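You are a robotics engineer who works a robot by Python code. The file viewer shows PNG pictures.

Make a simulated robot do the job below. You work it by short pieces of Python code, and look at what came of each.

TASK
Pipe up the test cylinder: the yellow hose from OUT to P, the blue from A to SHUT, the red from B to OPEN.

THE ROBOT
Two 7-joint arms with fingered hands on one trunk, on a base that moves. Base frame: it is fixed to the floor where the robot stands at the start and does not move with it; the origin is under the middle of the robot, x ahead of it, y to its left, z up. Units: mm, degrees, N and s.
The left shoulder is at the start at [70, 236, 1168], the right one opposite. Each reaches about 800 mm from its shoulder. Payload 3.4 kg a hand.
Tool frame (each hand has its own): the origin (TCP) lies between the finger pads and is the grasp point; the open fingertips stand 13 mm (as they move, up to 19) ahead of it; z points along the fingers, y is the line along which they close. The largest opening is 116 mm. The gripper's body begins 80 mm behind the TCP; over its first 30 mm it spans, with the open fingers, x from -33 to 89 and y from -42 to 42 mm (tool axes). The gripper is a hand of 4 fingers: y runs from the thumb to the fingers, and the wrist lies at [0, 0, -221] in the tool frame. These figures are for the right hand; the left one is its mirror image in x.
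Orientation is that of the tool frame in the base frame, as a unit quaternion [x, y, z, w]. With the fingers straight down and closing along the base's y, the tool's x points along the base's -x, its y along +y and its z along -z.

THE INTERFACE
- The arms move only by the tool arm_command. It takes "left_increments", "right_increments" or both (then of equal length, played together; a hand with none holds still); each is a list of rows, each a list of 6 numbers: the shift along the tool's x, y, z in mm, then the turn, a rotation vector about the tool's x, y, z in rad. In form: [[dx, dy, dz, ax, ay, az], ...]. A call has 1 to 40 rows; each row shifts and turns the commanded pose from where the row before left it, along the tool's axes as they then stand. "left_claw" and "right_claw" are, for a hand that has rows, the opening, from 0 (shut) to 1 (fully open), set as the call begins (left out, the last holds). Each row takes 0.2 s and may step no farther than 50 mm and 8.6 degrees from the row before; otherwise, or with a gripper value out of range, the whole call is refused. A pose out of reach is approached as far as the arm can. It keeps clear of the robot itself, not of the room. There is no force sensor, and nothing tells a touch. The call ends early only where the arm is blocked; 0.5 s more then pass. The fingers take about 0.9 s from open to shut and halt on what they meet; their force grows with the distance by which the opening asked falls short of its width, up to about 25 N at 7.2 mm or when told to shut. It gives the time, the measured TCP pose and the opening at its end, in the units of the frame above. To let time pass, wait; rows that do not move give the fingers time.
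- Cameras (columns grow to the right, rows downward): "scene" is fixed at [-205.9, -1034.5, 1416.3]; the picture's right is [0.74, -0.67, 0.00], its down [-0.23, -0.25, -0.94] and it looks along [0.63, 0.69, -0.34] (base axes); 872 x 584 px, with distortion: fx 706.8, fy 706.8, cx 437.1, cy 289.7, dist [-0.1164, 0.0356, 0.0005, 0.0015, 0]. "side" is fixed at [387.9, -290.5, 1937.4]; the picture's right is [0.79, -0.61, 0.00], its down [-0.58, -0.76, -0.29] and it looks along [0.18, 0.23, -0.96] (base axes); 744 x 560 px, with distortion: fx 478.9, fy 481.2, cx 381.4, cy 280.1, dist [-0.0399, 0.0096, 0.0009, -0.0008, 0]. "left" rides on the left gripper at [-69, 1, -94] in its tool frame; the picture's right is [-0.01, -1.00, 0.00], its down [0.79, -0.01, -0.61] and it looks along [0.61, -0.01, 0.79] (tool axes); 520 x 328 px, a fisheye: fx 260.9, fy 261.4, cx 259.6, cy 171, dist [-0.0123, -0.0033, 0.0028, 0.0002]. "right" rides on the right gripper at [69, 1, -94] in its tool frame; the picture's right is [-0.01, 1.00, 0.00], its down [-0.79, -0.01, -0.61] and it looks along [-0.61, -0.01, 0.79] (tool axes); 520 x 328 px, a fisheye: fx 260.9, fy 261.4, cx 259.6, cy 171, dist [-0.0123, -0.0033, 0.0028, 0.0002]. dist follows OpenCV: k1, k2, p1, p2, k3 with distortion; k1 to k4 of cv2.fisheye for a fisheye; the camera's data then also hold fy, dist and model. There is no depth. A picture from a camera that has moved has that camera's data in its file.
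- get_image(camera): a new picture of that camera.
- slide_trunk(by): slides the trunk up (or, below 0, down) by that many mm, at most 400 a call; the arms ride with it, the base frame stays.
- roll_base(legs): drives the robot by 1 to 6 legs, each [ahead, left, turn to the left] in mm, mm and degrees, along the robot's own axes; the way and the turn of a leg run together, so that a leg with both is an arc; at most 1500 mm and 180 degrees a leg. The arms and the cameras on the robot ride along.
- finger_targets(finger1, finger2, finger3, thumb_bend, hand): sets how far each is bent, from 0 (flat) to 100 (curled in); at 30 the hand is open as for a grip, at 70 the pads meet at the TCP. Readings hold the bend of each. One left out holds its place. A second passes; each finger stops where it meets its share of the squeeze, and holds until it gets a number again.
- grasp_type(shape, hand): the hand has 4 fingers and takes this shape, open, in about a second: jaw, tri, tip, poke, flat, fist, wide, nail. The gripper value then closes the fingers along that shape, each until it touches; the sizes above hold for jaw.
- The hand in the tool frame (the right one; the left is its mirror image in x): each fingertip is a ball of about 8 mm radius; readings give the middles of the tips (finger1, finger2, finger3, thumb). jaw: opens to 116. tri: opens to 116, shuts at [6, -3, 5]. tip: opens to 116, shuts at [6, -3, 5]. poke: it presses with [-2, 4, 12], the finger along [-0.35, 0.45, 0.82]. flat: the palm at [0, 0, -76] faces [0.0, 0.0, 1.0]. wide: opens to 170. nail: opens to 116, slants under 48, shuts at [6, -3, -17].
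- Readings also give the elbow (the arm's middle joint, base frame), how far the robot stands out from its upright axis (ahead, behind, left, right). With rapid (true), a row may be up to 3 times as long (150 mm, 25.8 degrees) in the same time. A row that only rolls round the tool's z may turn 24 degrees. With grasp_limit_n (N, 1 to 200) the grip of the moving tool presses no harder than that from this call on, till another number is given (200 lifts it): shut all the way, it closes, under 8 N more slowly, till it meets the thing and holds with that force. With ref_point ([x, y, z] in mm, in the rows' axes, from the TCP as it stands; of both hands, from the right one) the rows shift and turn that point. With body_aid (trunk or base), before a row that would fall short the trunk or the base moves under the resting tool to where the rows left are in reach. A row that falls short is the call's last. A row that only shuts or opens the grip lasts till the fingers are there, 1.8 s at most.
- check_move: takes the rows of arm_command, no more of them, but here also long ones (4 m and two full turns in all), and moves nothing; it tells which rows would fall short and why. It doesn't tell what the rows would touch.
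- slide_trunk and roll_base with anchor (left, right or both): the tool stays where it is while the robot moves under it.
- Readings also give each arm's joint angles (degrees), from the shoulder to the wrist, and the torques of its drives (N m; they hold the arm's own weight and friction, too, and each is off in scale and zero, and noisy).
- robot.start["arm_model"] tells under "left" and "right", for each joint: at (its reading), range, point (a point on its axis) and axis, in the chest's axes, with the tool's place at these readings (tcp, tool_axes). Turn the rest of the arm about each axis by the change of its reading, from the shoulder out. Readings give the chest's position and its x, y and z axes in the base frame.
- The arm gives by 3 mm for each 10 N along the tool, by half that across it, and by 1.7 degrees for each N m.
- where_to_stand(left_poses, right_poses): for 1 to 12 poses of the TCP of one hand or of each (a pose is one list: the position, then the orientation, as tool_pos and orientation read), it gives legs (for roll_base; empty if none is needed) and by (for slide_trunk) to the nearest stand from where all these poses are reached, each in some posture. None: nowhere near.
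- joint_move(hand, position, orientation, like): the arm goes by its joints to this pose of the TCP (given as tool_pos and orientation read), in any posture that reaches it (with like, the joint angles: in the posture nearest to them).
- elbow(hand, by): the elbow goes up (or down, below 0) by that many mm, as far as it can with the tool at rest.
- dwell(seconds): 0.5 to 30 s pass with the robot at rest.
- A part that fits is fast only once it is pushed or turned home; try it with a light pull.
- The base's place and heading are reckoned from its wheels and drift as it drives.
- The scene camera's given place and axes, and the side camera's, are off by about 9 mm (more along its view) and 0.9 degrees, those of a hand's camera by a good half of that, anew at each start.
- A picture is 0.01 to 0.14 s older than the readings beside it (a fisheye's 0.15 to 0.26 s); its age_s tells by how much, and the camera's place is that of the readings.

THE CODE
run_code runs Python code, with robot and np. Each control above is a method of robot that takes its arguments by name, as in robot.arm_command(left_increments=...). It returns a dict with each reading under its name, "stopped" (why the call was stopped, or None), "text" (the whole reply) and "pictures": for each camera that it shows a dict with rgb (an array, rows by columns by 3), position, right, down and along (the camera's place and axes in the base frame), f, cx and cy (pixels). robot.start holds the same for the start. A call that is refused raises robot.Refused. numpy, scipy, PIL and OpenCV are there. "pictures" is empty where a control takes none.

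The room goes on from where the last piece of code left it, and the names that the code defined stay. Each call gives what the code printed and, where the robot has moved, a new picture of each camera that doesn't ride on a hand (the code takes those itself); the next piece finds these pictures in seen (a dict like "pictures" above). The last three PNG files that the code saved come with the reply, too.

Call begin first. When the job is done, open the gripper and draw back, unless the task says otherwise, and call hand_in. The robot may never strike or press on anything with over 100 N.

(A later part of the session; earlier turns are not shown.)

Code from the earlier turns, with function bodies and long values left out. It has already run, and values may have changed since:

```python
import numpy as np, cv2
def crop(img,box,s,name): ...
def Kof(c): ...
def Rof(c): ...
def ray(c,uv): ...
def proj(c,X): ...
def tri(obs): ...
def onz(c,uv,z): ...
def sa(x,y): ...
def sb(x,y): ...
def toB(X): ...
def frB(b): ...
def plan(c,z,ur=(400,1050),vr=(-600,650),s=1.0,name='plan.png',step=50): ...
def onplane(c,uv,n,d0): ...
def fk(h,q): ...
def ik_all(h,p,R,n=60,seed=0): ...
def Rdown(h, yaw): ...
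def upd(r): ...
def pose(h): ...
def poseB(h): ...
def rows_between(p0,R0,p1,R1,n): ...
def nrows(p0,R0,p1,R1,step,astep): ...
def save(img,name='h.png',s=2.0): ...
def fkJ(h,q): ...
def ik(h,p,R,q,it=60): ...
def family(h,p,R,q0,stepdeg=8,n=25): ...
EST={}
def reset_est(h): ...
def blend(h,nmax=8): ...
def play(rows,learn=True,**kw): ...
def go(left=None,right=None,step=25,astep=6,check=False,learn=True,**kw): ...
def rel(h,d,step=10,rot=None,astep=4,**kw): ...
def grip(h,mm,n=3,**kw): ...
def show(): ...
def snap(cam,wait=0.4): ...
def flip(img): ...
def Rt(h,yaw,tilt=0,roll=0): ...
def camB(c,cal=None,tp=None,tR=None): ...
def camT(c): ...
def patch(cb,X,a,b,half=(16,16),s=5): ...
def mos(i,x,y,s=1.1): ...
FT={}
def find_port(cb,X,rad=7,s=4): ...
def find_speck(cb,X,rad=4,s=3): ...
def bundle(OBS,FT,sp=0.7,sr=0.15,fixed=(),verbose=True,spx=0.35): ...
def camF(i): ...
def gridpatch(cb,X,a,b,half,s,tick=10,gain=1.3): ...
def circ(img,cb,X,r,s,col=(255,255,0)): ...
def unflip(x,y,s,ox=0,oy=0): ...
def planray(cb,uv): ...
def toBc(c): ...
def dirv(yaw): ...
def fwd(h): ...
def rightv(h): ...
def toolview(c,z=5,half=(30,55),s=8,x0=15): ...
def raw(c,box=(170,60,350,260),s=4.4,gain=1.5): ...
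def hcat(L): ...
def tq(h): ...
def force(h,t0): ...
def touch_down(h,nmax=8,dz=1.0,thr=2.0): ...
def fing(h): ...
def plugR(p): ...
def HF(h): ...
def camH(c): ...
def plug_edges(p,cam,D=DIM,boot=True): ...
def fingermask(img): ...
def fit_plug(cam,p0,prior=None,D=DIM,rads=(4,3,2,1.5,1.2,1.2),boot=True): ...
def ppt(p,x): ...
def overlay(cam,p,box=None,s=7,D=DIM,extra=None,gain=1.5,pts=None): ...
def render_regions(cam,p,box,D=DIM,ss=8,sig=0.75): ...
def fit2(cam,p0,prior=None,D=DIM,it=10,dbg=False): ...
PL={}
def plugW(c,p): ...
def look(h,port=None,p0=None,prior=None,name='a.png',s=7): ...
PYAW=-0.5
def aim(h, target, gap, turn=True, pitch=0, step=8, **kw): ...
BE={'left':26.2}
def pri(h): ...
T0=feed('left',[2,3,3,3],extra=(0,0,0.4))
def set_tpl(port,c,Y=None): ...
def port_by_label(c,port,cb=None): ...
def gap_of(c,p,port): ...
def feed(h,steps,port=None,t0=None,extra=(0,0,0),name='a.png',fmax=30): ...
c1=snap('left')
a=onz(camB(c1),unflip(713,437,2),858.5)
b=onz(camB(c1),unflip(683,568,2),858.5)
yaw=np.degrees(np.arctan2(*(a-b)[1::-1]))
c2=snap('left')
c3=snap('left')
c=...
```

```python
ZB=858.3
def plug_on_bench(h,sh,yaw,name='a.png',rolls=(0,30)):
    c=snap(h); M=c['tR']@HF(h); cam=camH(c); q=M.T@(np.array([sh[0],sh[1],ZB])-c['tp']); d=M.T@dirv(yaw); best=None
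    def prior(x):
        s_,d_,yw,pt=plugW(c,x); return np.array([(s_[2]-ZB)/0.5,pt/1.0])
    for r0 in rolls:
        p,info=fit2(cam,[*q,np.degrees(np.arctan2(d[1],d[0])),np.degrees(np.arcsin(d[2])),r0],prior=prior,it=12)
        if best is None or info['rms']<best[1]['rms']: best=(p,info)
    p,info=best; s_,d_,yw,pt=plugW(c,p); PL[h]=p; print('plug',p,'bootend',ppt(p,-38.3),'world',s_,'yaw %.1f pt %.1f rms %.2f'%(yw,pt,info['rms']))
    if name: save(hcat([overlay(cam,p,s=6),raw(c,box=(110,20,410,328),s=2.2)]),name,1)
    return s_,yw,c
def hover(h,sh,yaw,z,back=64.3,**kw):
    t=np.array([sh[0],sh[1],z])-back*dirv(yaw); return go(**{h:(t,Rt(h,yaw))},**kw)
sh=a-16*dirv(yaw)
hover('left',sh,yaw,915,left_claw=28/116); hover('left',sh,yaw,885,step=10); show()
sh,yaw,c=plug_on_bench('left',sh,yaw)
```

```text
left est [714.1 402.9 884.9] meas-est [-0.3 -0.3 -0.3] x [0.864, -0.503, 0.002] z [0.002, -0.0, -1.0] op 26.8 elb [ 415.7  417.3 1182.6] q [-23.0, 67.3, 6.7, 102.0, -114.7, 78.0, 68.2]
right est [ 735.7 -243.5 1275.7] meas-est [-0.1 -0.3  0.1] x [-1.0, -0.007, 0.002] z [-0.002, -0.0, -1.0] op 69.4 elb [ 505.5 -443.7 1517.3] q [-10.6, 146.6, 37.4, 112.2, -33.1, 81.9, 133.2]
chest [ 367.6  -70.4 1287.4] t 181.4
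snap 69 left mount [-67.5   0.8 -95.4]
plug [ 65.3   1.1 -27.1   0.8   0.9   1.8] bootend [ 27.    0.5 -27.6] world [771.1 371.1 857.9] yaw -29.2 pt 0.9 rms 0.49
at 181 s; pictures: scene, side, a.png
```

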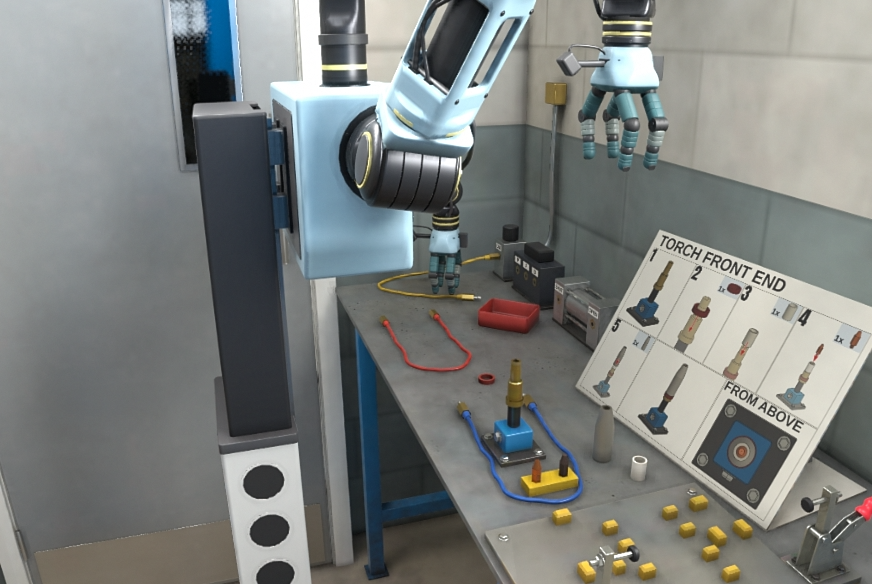

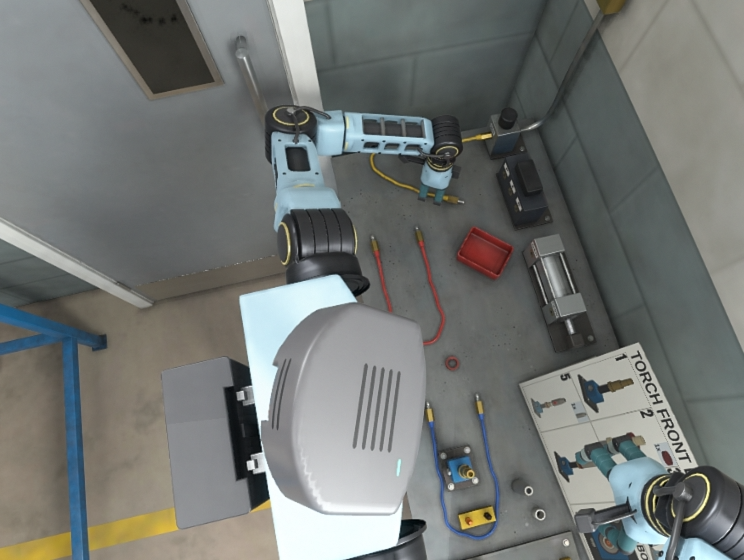

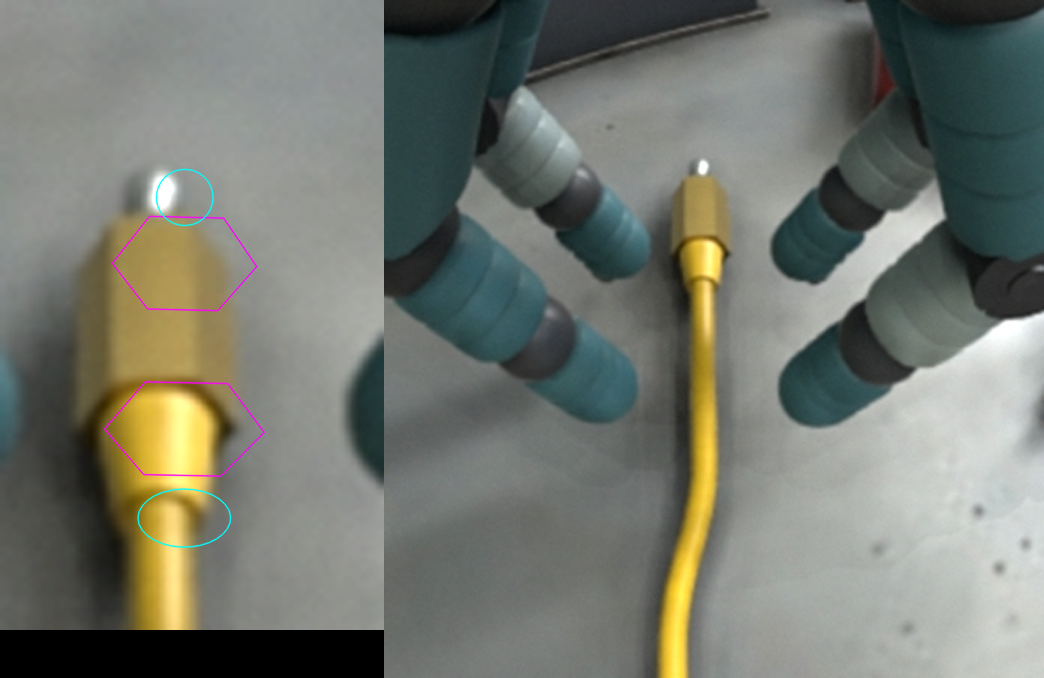

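```python
def coarse(cam,p,rad=14):
    p=np.array(p,float); uv=proj(cam,np.array([ppt(p,x) for x in(-38,16)])); m=26+rad
    box=(max(int(uv[:,0].min())-m,0),max(int(uv[:,1].min())-m,0),min(int(uv[:,0].max())+m,520),min(int(uv[:,1].max())+m,328)); x0,y0,x1,y1=box
    f=cam['rgb'][y0:y1,x0:x1].astype(np.float32); r,g,b=f[...,0],f[...,1],f[...,2]
    br=np.clip(((np.minimum(r,g*1.25)-b)/(r+10)-0.15)/0.15,0,1)*(r>0.95*g)*(g>0.6*r)
    M=render_regions(cam,p,box,ss=2); body=M[1:8].sum(0); ring=np.clip(cv2.dilate(body,np.ones((9,9),np.uint8))-body-M[8],0,1)
    T=body-1.2*ring; best=None
    for dy in range(-rad,rad+1):
        for dx in range(-rad,rad+1):
            s=(np.roll(T,(dy,dx),(0,1))*br).sum()-0.02*(dx*dx+dy*dy)
            if best is None or s>best[0]: best=(s,dx,dy)
    c0=ppt(p,-13); u0=proj(cam,c0); c1=onz(cam,u0+best[1:],c0[2]); p[:3]+=c1-c0; return p
def plug_on_bench(h,sh,yaw,name='a.png',rolls=(0,25,-25),c=None):
    c=c or snap(h); M=c['tR']@HF(h); cam=camH(c); q=M.T@(np.array([sh[0],sh[1],ZB])-c['tp']); d=M.T@dirv(yaw); best=None
    def prior(x):
        s_,d_,yw,pt=plugW(c,x); return np.array([(s_[2]-ZB)/0.5,pt/1.0])
    pc=coarse(cam,[*q,np.degrees(np.arctan2(d[1],d[0])),np.degrees(np.arcsin(d[2])),0])
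    for r0 in rolls:
        p,info=fit2(cam,[*pc[:5],r0],prior=prior,it=12)
        if best is None or info['rms']<best[1]['rms']: best=(p,info)
    p,info=best; s_,d_,yw,pt=plugW(c,p); PL[h]=p; print('plug',p,'bootend',ppt(p,-38.3),'world',s_,'yaw %.1f pt %.1f rms %.2f'%(yw,pt,info['rms']))
    if name: save(hcat([overlay(cam,p,s=6),raw(c,box=(110,20,410,328),s=2.2)]),name,1)
    return s_,yw,c
sh,yaw,c=plug_on_bench('left',sh,yaw,c=c)
hover('left',sh,yaw,867,step=6)
sh,yaw,c=plug_on_bench('left',sh,yaw)
```

```text
plug [ 64.3   4.8 -26.4   2.6   0.1  -0.7] bootend [ 26.1   3.1 -26.5] world [772.2 374.8 858.6] yaw -27.5 pt 0.1 rms 0.34
snap 70 left mount [-67.6   2.1 -94.1]
plug [66.7  1.1 -9.5  0.5  1.  -0.9] bootend [ 28.5   0.7 -10.1] world [774.8 374.9 857.6] yaw -27.0 pt 1.0 rms 0.31
at 183 s; pictures: scene, side, a.png
```

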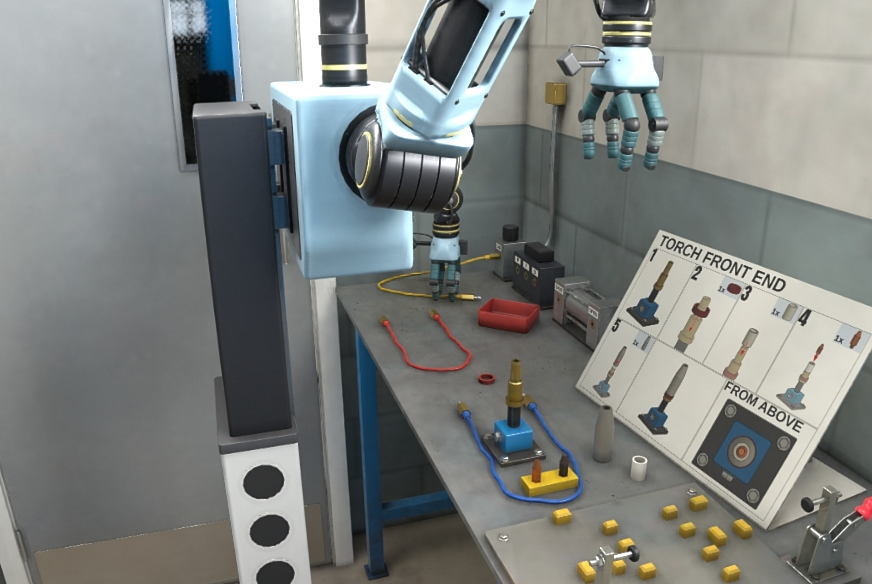

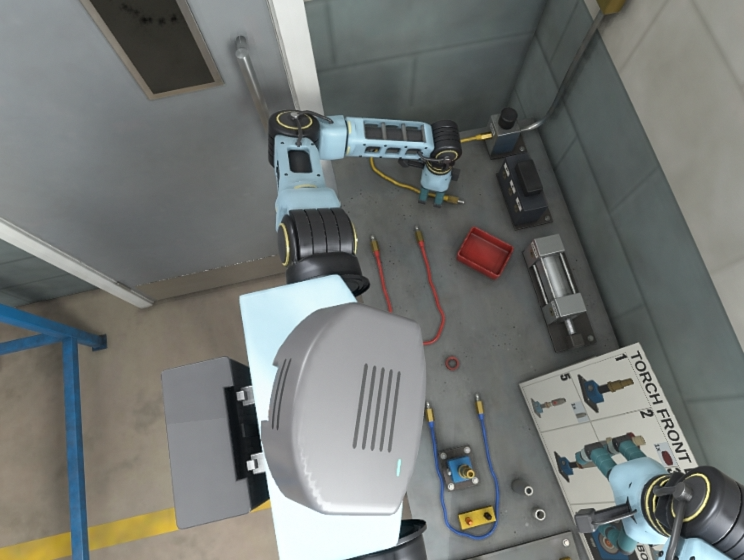

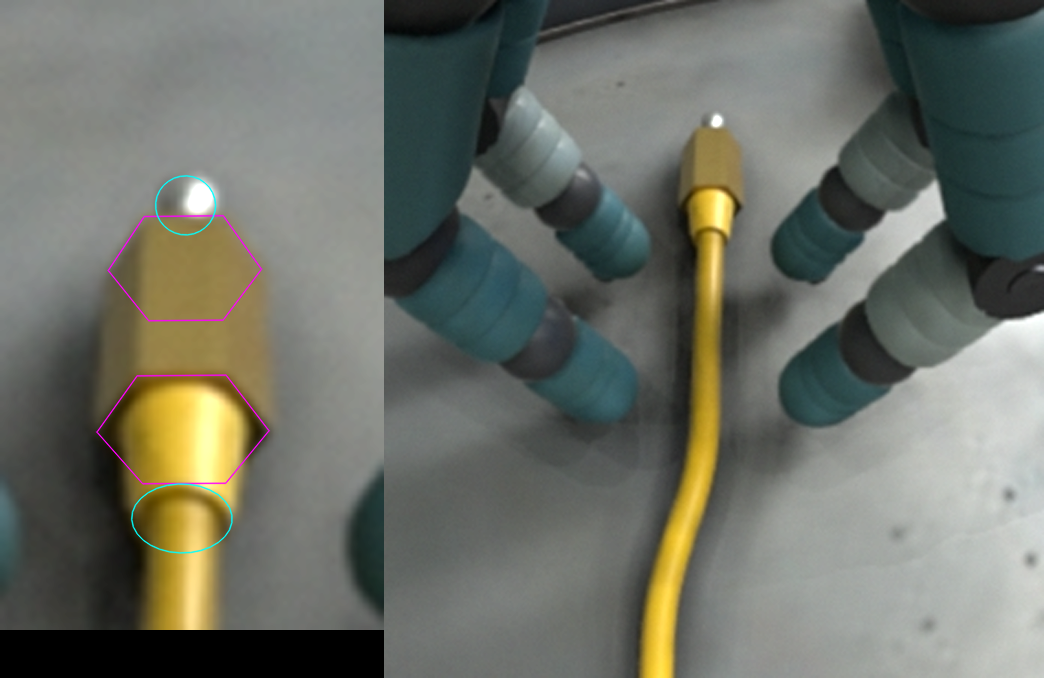

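```python
def grab(h,fw=0,lat=0,z=862.3):
    e=EST[h]; M=e['R']@HF(h); t=e['p']+M[:,0]*fw+M[:,1]*lat
    go(**{h:((t[0],t[1],e['p'][2]),None)},step=2); go(**{h:((t[0],t[1],z),None)},step=2,learn=False)
    c=snap(h); p,info=fit2(camH(c),PL[h]+[-fw,-lat,(-4.2-PL[h][2]),0,0,0],prior=lambda x:np.array([(x[2]+4.4)/0.3,x[4]/1.0])); BE[h]=ppt(p,-38.3)[0]; print('at bench',p,'BE',BE[h],'rms',info['rms'],'m-c',poseB(h)[0]-EST[h]['p'])
    grip(h,0,n=5,grasp_limit_n=200,learn=False); fing(h); PL[h]=np.array([BE[h]+38,0,-13,0,-6,p[5]])
grab('left',1.8,0.2)
rel('left',(0,0,20),step=6); c=look('left',prior=pri('left'),name='b.png')
go(left=((740,398,915),Rt('left',-15,3)),step=10,astep=3)
go(left=((772,395,915),Rt('left',0,6)),step=10,astep=3)
c=look('left','P',prior=pri('left')); show()
```

```text
snap 71 left mount [-69.2   0.5 -93.7]
at bench [64.1  0.6 -4.3  0.2  1.  -1.3] BE 25.762420066429364 rms 0.32774847745895386 m-c [ 0.9 -1.1  2.3]
left 0.0 [[-19.0, 10.0, 5.8], [18.9, 11.2, 6.2], [19.5, -7.4, 7.5], [-18.2, -7.7, 5.8]] [68.0, 67.0, 69.0, 70.0]
snap 72 left mount [-69.2   0.6 -94.9]
plug in hand [ 63.8  -3.3 -11.6  -2.9  -5.4  -6.3] bootend [25.7 -1.4 -7.9] rms 0.4 | world sh [771.8 371.6 870.6] tip [785.6 363.5 869. ] yaw -30.5 pitch -5.5
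snap 73 left mount [-69.    1.5 -95.4]
plug in hand [ 63.6  -4.2 -10.9  -3.8  -4.4 -12. ] bootend [25.5 -1.7 -7.9] rms 0.34 | world sh [836.4 390.9 910.7] tip [852.4 389.8 911.2] yaw -3.8 pitch 1.6
port P seen-known [0.  0.8 0.4] score 0.95 tip-port [-36.3  -5.6   4.1]
left est [772.  395.1 914.9] meas-est [-0.1  0.7 -0.9] x [0.994, 0.001, 0.107] z [0.107, -0.003, -0.994] op 0.0 elb [ 442.6  409.5 1161. ] q [-8.0, 63.2, 1.4, 99.6, -118.1, 81.4, 97.7]
right est [ 735.7 -243.3 1275.9] meas-est [0.2 0.5 0.3] x [-1.0, -0.007, 0.002] z [-0.002, -0.0, -1.0] op 69.4 elb [ 505.5 -443.7 1517.3] q [-10.6, 146.5, 37.4, 112.2, -33.1, 81.9, 133.2]
chest [ 367.2  -70.8 1287.1] t 192.1
at 193 s; pictures: scene, side, b.png, a.png
```

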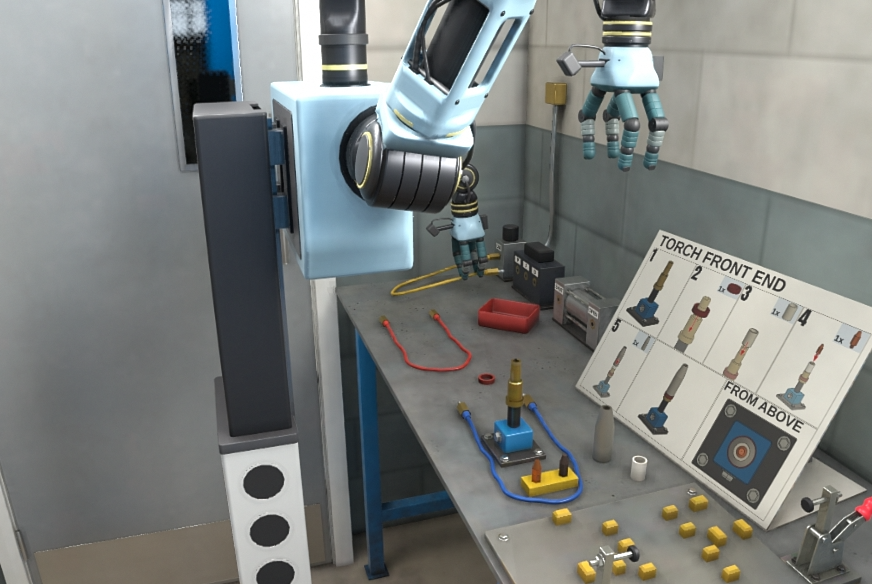

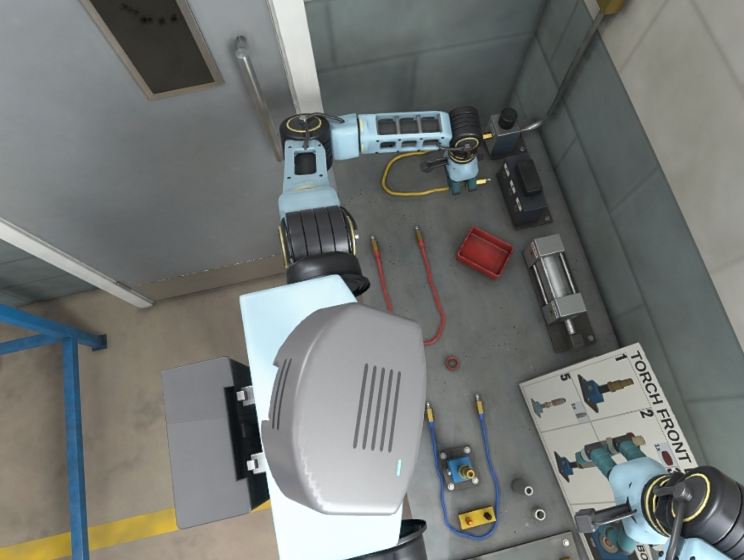

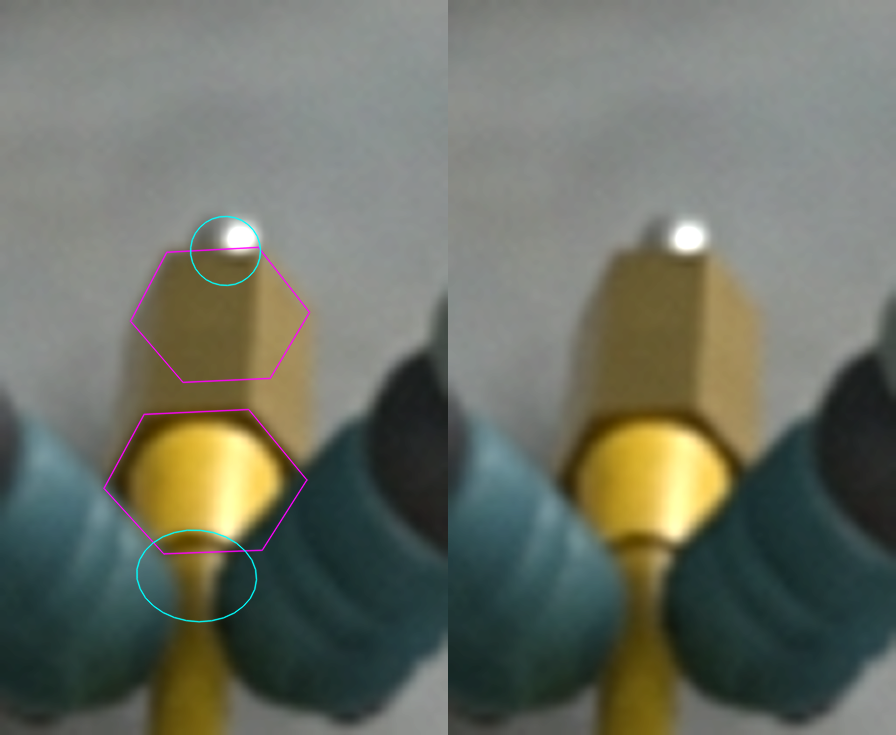

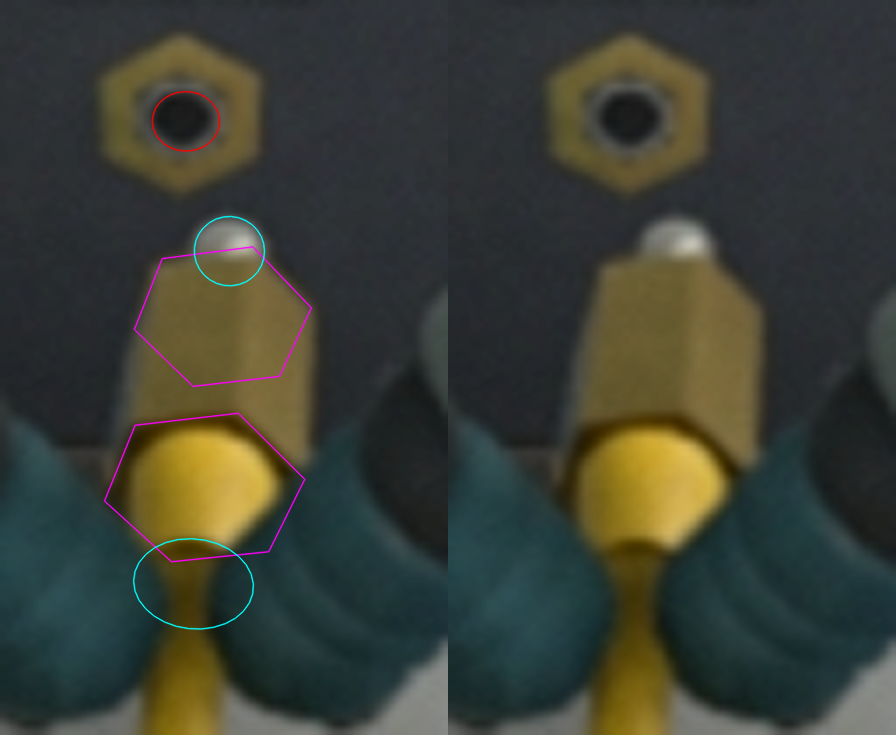

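```python
def line_up(h,port):
    c=look(h,port,prior=pri(h),name=None); tg=c['Y'] if c['Y'] is not None else FT[port]
    aim(h,tg,17,step=6); c=look(h,port,prior=pri(h),name=None); set_tpl(port,c); L=[c['ov']]
    aim(h,c['Y'],5,step=4); c=look(h,port,prior=pri(h),name=None); Y,sc=port_by_label(c,port); L.append(c['ov'])
    sh,d,yw,pt=plugW(c,PL[h]); err=Y-(sh+16*d); print('by label',Y,sc,'port-tip',err); save(hcat(L),'b.png',1); return err
err=line_up('left','P')
T0=feed('left',[4,3,3],'P',extra=(0,err[1],err[2]))
```

```text
snap 74 left mount [-69.1   1.5 -95.4]
plug in hand [ 63.7  -4.2 -11.   -3.8  -4.5 -11.9] bootend [25.6 -1.7 -8. ] rms 0.33 | world sh [836.5 390.9 910.7] tip [852.5 389.8 911.1] yaw -3.8 pitch 1.5
port P seen-known [0.  0.8 0.3] score 0.95 tip-port [-36.2  -5.6   4.1]
aim move [19.2  1.1 -1.9]
snap 75 left mount [-69.3   1.3 -94.6]
plug in hand [ 63.7  -4.1 -11.2  -3.8  -4.9  -9.7] bootend [25.6 -1.6 -7.9] rms 0.31 | world sh [855.7 395.8 906.8] tip [871.7 395.7 906.7] yaw -0.4 pitch -0.4
port P seen-known [ 0.   1.  -0.5] score 0.94 tip-port [-16.9   0.1   0.4]
aim move [11.9  0.1 -0.9]
snap 76 left mount [-68.8   1.4 -95. ]
plug in hand [ 63.7  -4.1 -11.5  -3.8  -5.6 -11.8] bootend [25.6 -1.6 -7.8] rms 0.31 | world sh [867.5 395.8 905.9] tip [883.5 395.7 905.7] yaw -0.5 pitch -0.8
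port P seen-known [0.  0.9 1.9] score 0.83 tip-port [-5.2  0.1 -2.9]
by label [888.7 395.7 907.6] 0.9965131 port-tip [5.2 0.  2. ]
snap 77 left mount [-68.    0.7 -93.5]
  cmd [807.  396.2 914. ] m-c [-1.2 -0.3 -0.2] plug [ 63.6  -4.2 -11.5  -3.9  -5.6 -11.8] yw -0.6 pt -0.8 F [0. 0. 0.] gap 16.4 [0.  1.  0.4] 1.00 op 0.0
snap 78 left mount [-69.4   2.5 -94.7]
  cmd [810.  396.2 914. ] m-c [ 0.3  0.8 -0.2] plug [ 63.7  -4.1 -11.5  -3.6  -5.4 -12. ] yw -0.3 pt -0.6 F [-0.9 -0.4  0.8] gap 13.3 [0.  0.8 0.4] 0.99 op 0.0
snap 79 left mount [-68.7  -0.1 -95.2]
  cmd [813.  396.2 914. ] m-c [ 0.5 -0.2 -1.2] plug [ 63.7  -4.6 -12.1  -4.4  -6.  -12.4] yw -1.1 pt -1.2 F [-3.3 -0.3  0.4] gap 11.6 [0.  0.5 0.6] 0.99 op 0.0
at 201 s; pictures: scene, side, b.png, a.png
```

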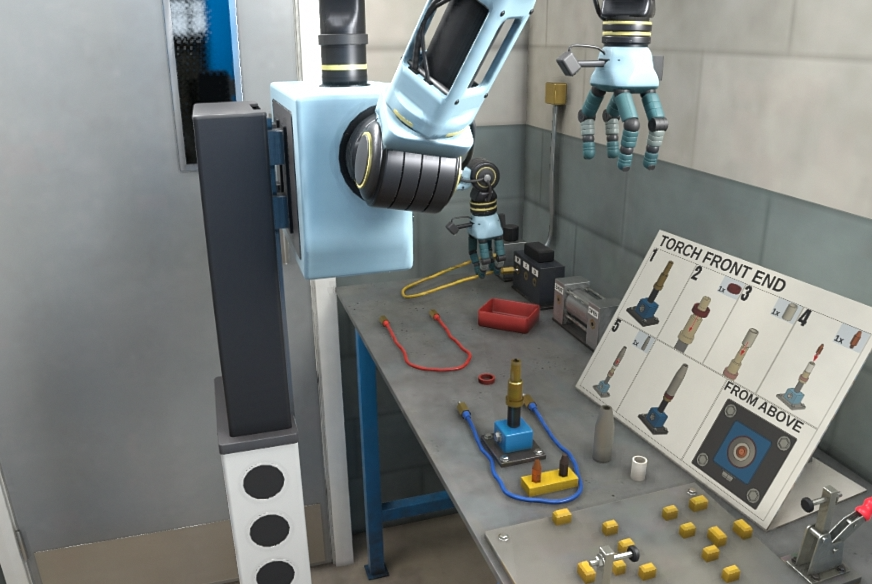

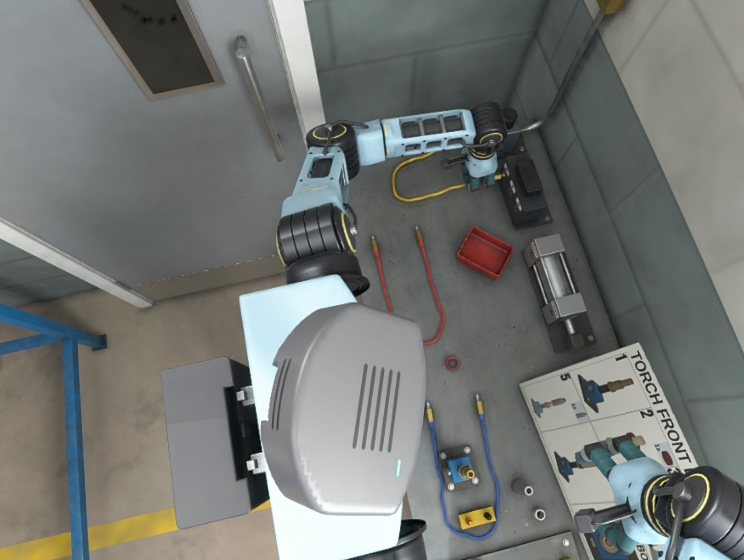

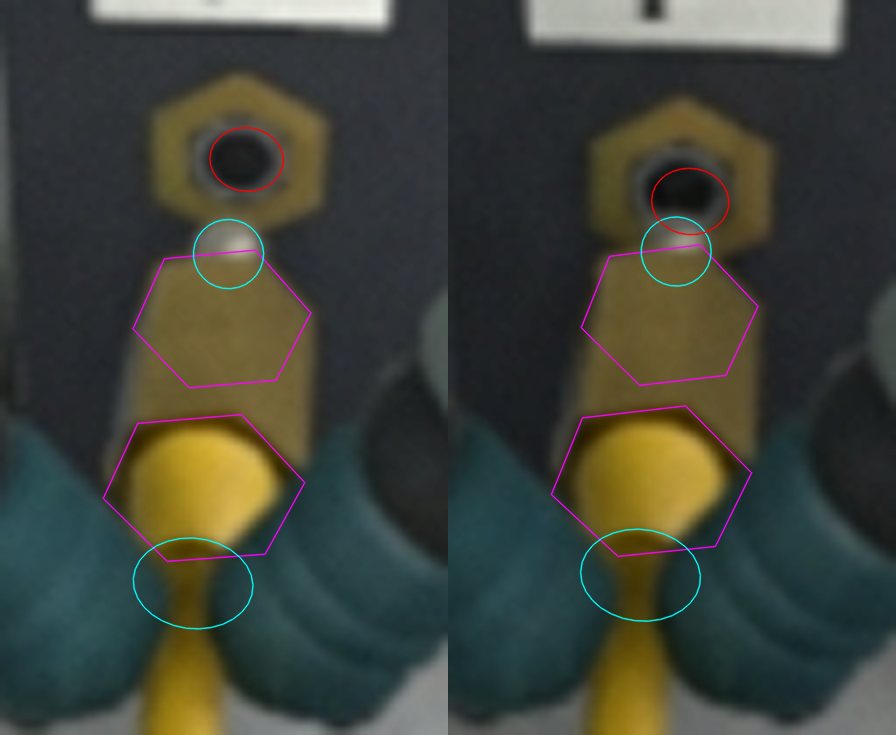

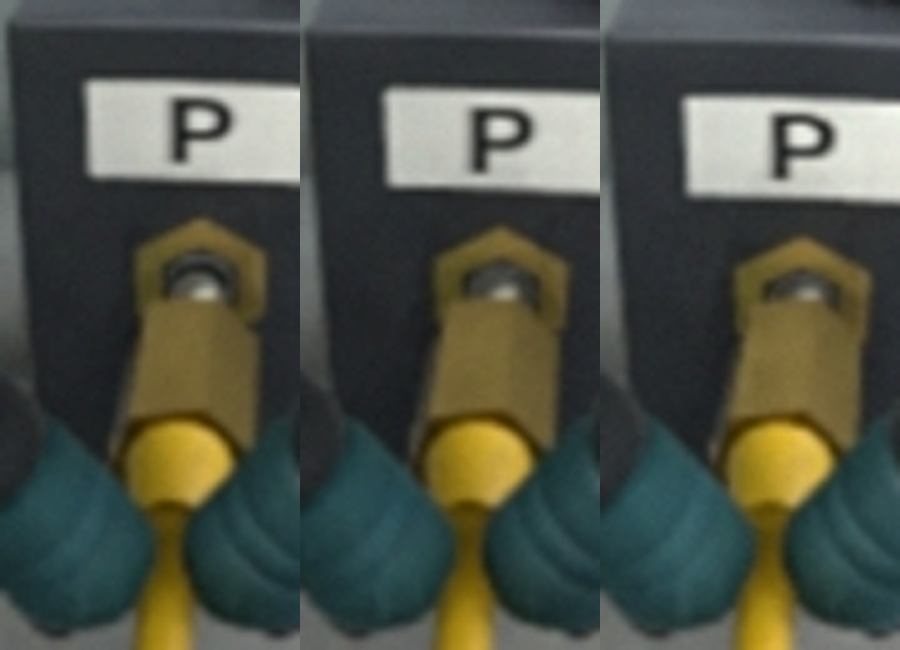

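```python
feed('left',[3,3,3,2,2,2,2],'P',T0,fmax=24); fing('left')
```

```text
snap 80 left mount [-68.7   0.9 -94.7]
  cmd [816.  396.2 914. ] m-c [-1.  -0.8 -0.9] plug [ 63.7  -4.  -11.9  -3.5  -5.5 -12.8] yw -0.2 pt -0.6 F [-6.1 -0.   1.3] gap 9.3 [0.  1.3 1.4] 0.99 op 0.0
snap 81 left mount [-68.3   0.6 -94.6]
  cmd [819.  396.1 914. ] m-c [-0.9 -0.6  0.3] plug [ 63.7  -4.3 -12.2  -4.   -5.7 -12.4] yw -0.7 pt -0.9 F [-2.1 -0.2  0.3] gap 5.2 [0.  0.9 0.4] 0.99 op 0.0
snap 82 left mount [-68.4   0.7 -94.5]
  cmd [822.  396.1 914. ] m-c [-3.4 -0.5  0. ] plug [ 63.7  -4.1 -12.3  -3.6  -5.6 -13.1] yw -0.4 pt -0.8 F [-6.8  0.2  0.3] gap 4.5 [0.  1.  1.9] 0.99 op 0.0
snap 83 left mount [-69.    1.1 -92.9]
  cmd [824.  396.1 914. ] m-c [-4.2  0.4  1.1] plug [ 63.5  -4.5 -13.   -4.3  -6.3 -12.8] yw -1.0 pt -1.4 F [-11.2   0.1   0. ] gap 4.0 [0.  0.7 2.1] 0.98 op 0.0
snap 84 left mount [-69.7   0.7 -95. ]
  cmd [826.  396.1 914. ] m-c [-4.  -0.9 -0.8] plug [ 63.6  -4.6 -12.8  -4.6  -5.6 -13. ] yw -1.3 pt -0.7 F [-13.3   0.1   0.4] gap 2.9 [0.  0.7 3. ] 0.98 op 0.0
snap 85 left mount [-69.5   0.5 -94.7]
  cmd [828.  396.1 914. ] m-c [-6.6  0.4 -0.9] plug [ 63.7  -4.4 -12.6  -4.3  -5.  -12.9] yw -1.0 pt -0.1 F [-15.3  -0.2   0.3] gap 1.9 [0.  0.8 3.9] 0.97 op 0.0
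snap 86 left mount [-68.2   1.9 -93.1]
  cmd [830. 396. 914.] m-c [-8.1  0.7  0. ] plug [ 63.7  -4.7 -12.8  -4.7  -4.7 -12.3] yw -1.4 pt 0.1 F [-18.9   0.1   0.6] gap 0.7 [0.  0.5 4.3] 0.96 op 0.0
left 0.0 [[-18.6, 9.4, 6.1], [18.9, 11.2, 6.2], [19.5, -6.9, 6.3], [-18.3, -6.8, 5.4]] [69.0, 68.0, 70.0, 70.0]
at 207 s; pictures: scene, side, a.png
```

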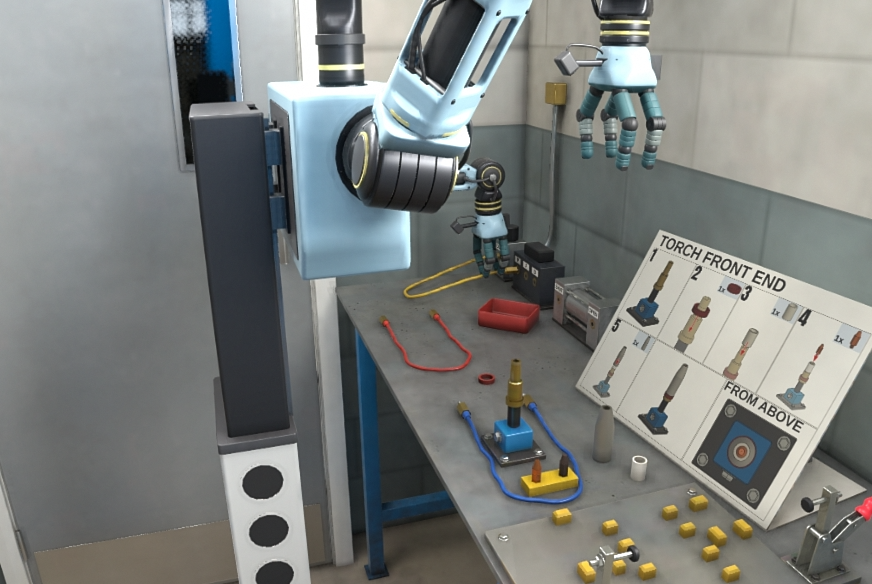

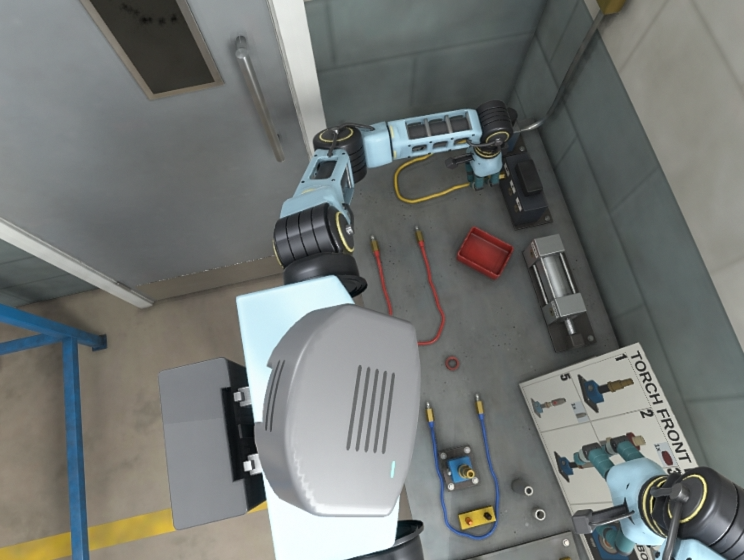

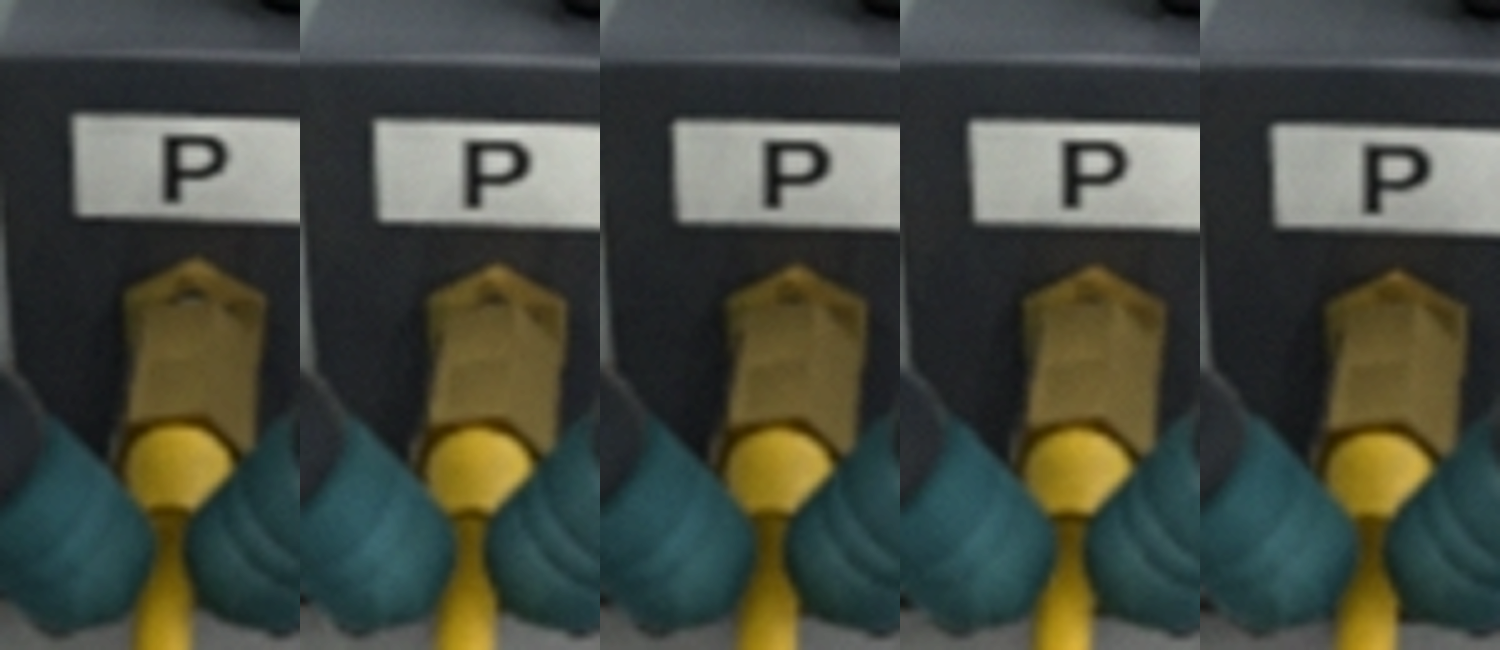

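```python
feed('left',[2,2],'P',T0,fmax=26); fing('left')
```

```text
snap 87 left mount [-68.6   0.9 -95.4]
  cmd [832. 396. 914.] m-c [-6.   0.1 -1.3] plug [ 63.7  -4.5 -11.   -4.5  -1.5 -13.1] yw -1.3 pt 3.4 F [-17.9  -0.2   0.5] gap -4.8 [0.  1.1 3.4] 0.97 op 0.0
snap 88 left mount [-68.7   0.6 -95.4]
  cmd [834. 396. 914.] m-c [-7.7  0.2 -1.4] plug [ 63.8  -4.7 -10.8  -4.8  -0.7 -13.8] yw -1.6 pt 4.1 F [-19.9  -0.4  -0.4] gap -5.4 [0.  0.7 4.6] 0.96 op 0.0
left 0.0 [[-18.6, 9.4, 6.1], [18.9, 11.2, 6.2], [19.5, -6.9, 6.3], [-18.3, -6.8, 5.4]] [69.0, 68.0, 70.0, 70.0]
at 208 s; pictures: scene, side, a.png
```

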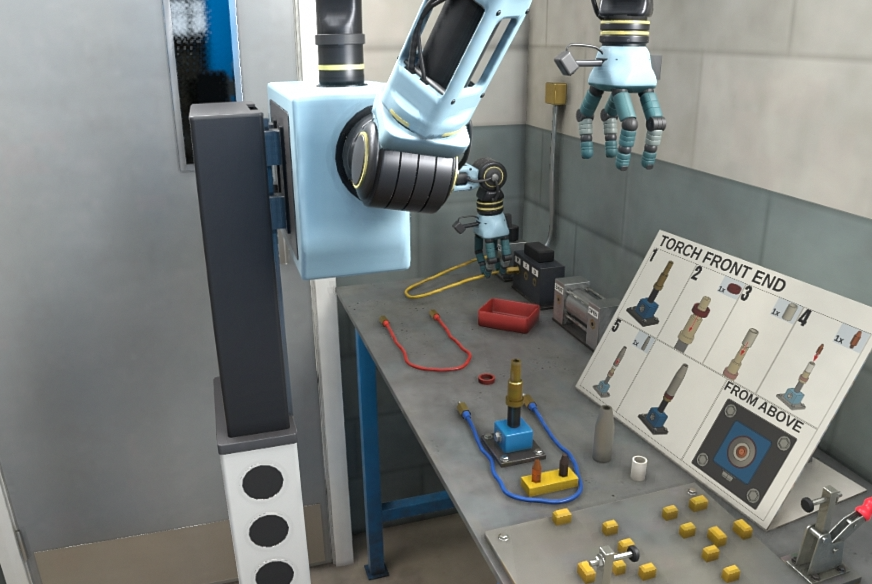

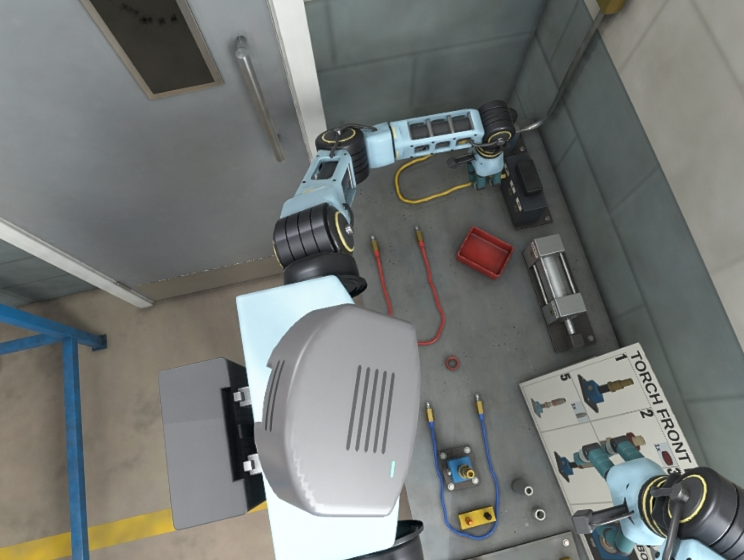

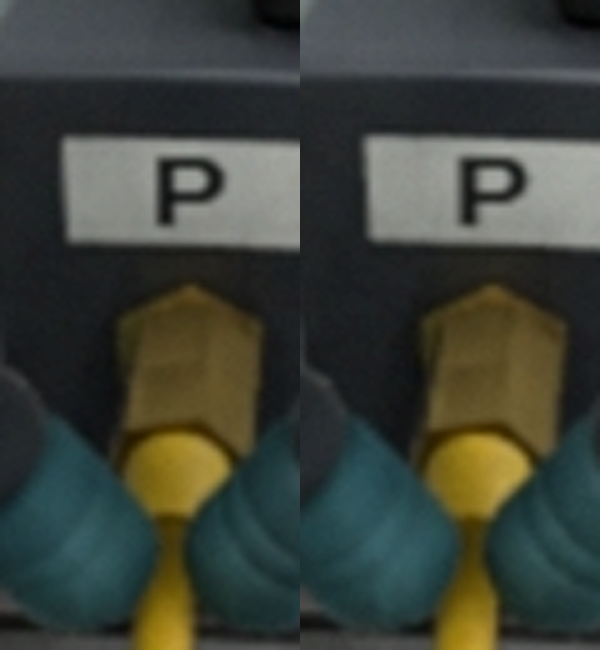

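```python
feed('left',[-5,-5,-3,-2],'P',T0,fmax=26,name='b.png'); fing('left')
rel('left',dirv(PYAW)*4.5,step=3,learn=False)
grip('left',26,n=4,learn=False)
rel('left',(-5,0,40),step=10)
go(left=((810,450,965),Rt('left',0)),step=15,left_claw=1.0); c1=snap('left'); show()
save(np.clip(flip(c1['rgb'])*1.4,0,255).astype(np.uint8),'a.png',2.4)
```

```text
snap 89 left mount [-68.    2.2 -95. ]
  cmd [829. 396. 914.] m-c [-3.4 -0.1 -1.8] plug [ 63.8  -4.6 -10.3  -4.7  -0.3 -14.3] yw -1.4 pt 4.5 F [-10.7  -0.1  -1.1] gap -4.4 [0.  1.2 2.4] 0.99 op 0.0
snap 90 left mount [-68.5   2.1 -94.8]
  cmd [824.  396.1 914. ] m-c [ 0.4 -0.3 -0.9] plug [ 63.9  -4.5  -9.5  -4.4  -0.6 -13.7] yw -1.2 pt 4.2 F [ 0.8  0.1 -2.9] gap -3.8 [0.  1.4 0.4] 0.99 op 0.0
snap 91 left mount [-68.5  -0.1 -95.7]
  cmd [821.  396.1 914. ] m-c [ 2.8 -1.1 -1.1] plug [ 63.9  -4.3  -9.3  -4.   -1.5 -13.4] yw -0.8 pt 3.3 F [ 7.6  0.  -2.3] gap -3.2 [ 0.   1.6 -0.9] 0.99 op 0.0
snap 92 left mount [-68.8   2.3 -95. ]
  cmd [819.  396.1 914. ] m-c [ 4.4 -1.1 -1.3] plug [ 63.9  -4.3  -9.1  -4.1  -1.9 -13.7] yw -0.9 pt 3.0 F [10.2 -0.6 -0.7] gap -2.9 [ 0.   1.6 -1.7] 0.98 op 0.0
left 0.0 [[-18.6, 9.4, 6.1], [18.9, 11.2, 6.2], [19.5, -6.9, 6.3], [-18.3, -6.8, 5.4]] [69.0, 68.0, 70.0, 70.0]
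snap 93 left mount [-68.7   1.  -94.8]
left est [809.9 450.  964.9] meas-est [-0.4  0.1 -1.1] x [1.0, -0.003, 0.003] z [0.003, -0.003, -1.0] op 115.5 elb [ 502.7  400.  1173.1] q [20.9, 61.9, -12.1, 79.7, -117.6, 95.1, 86.2]
right est [ 735.9 -243.3 1276. ] meas-est [ 0.5 -0.2  0.3] x [-1.0, -0.005, 0.002] z [-0.002, -0.0, -1.0] op 69.4 elb [ 500.  -444.4 1517. ] q [-10.5, 146.5, 37.4, 112.3, -33.1, 81.9, 133.2]
chest [ 366.2  -71.2 1288.4] t 216.8
at 217 s; pictures: scene, side, b.png, a.png
```

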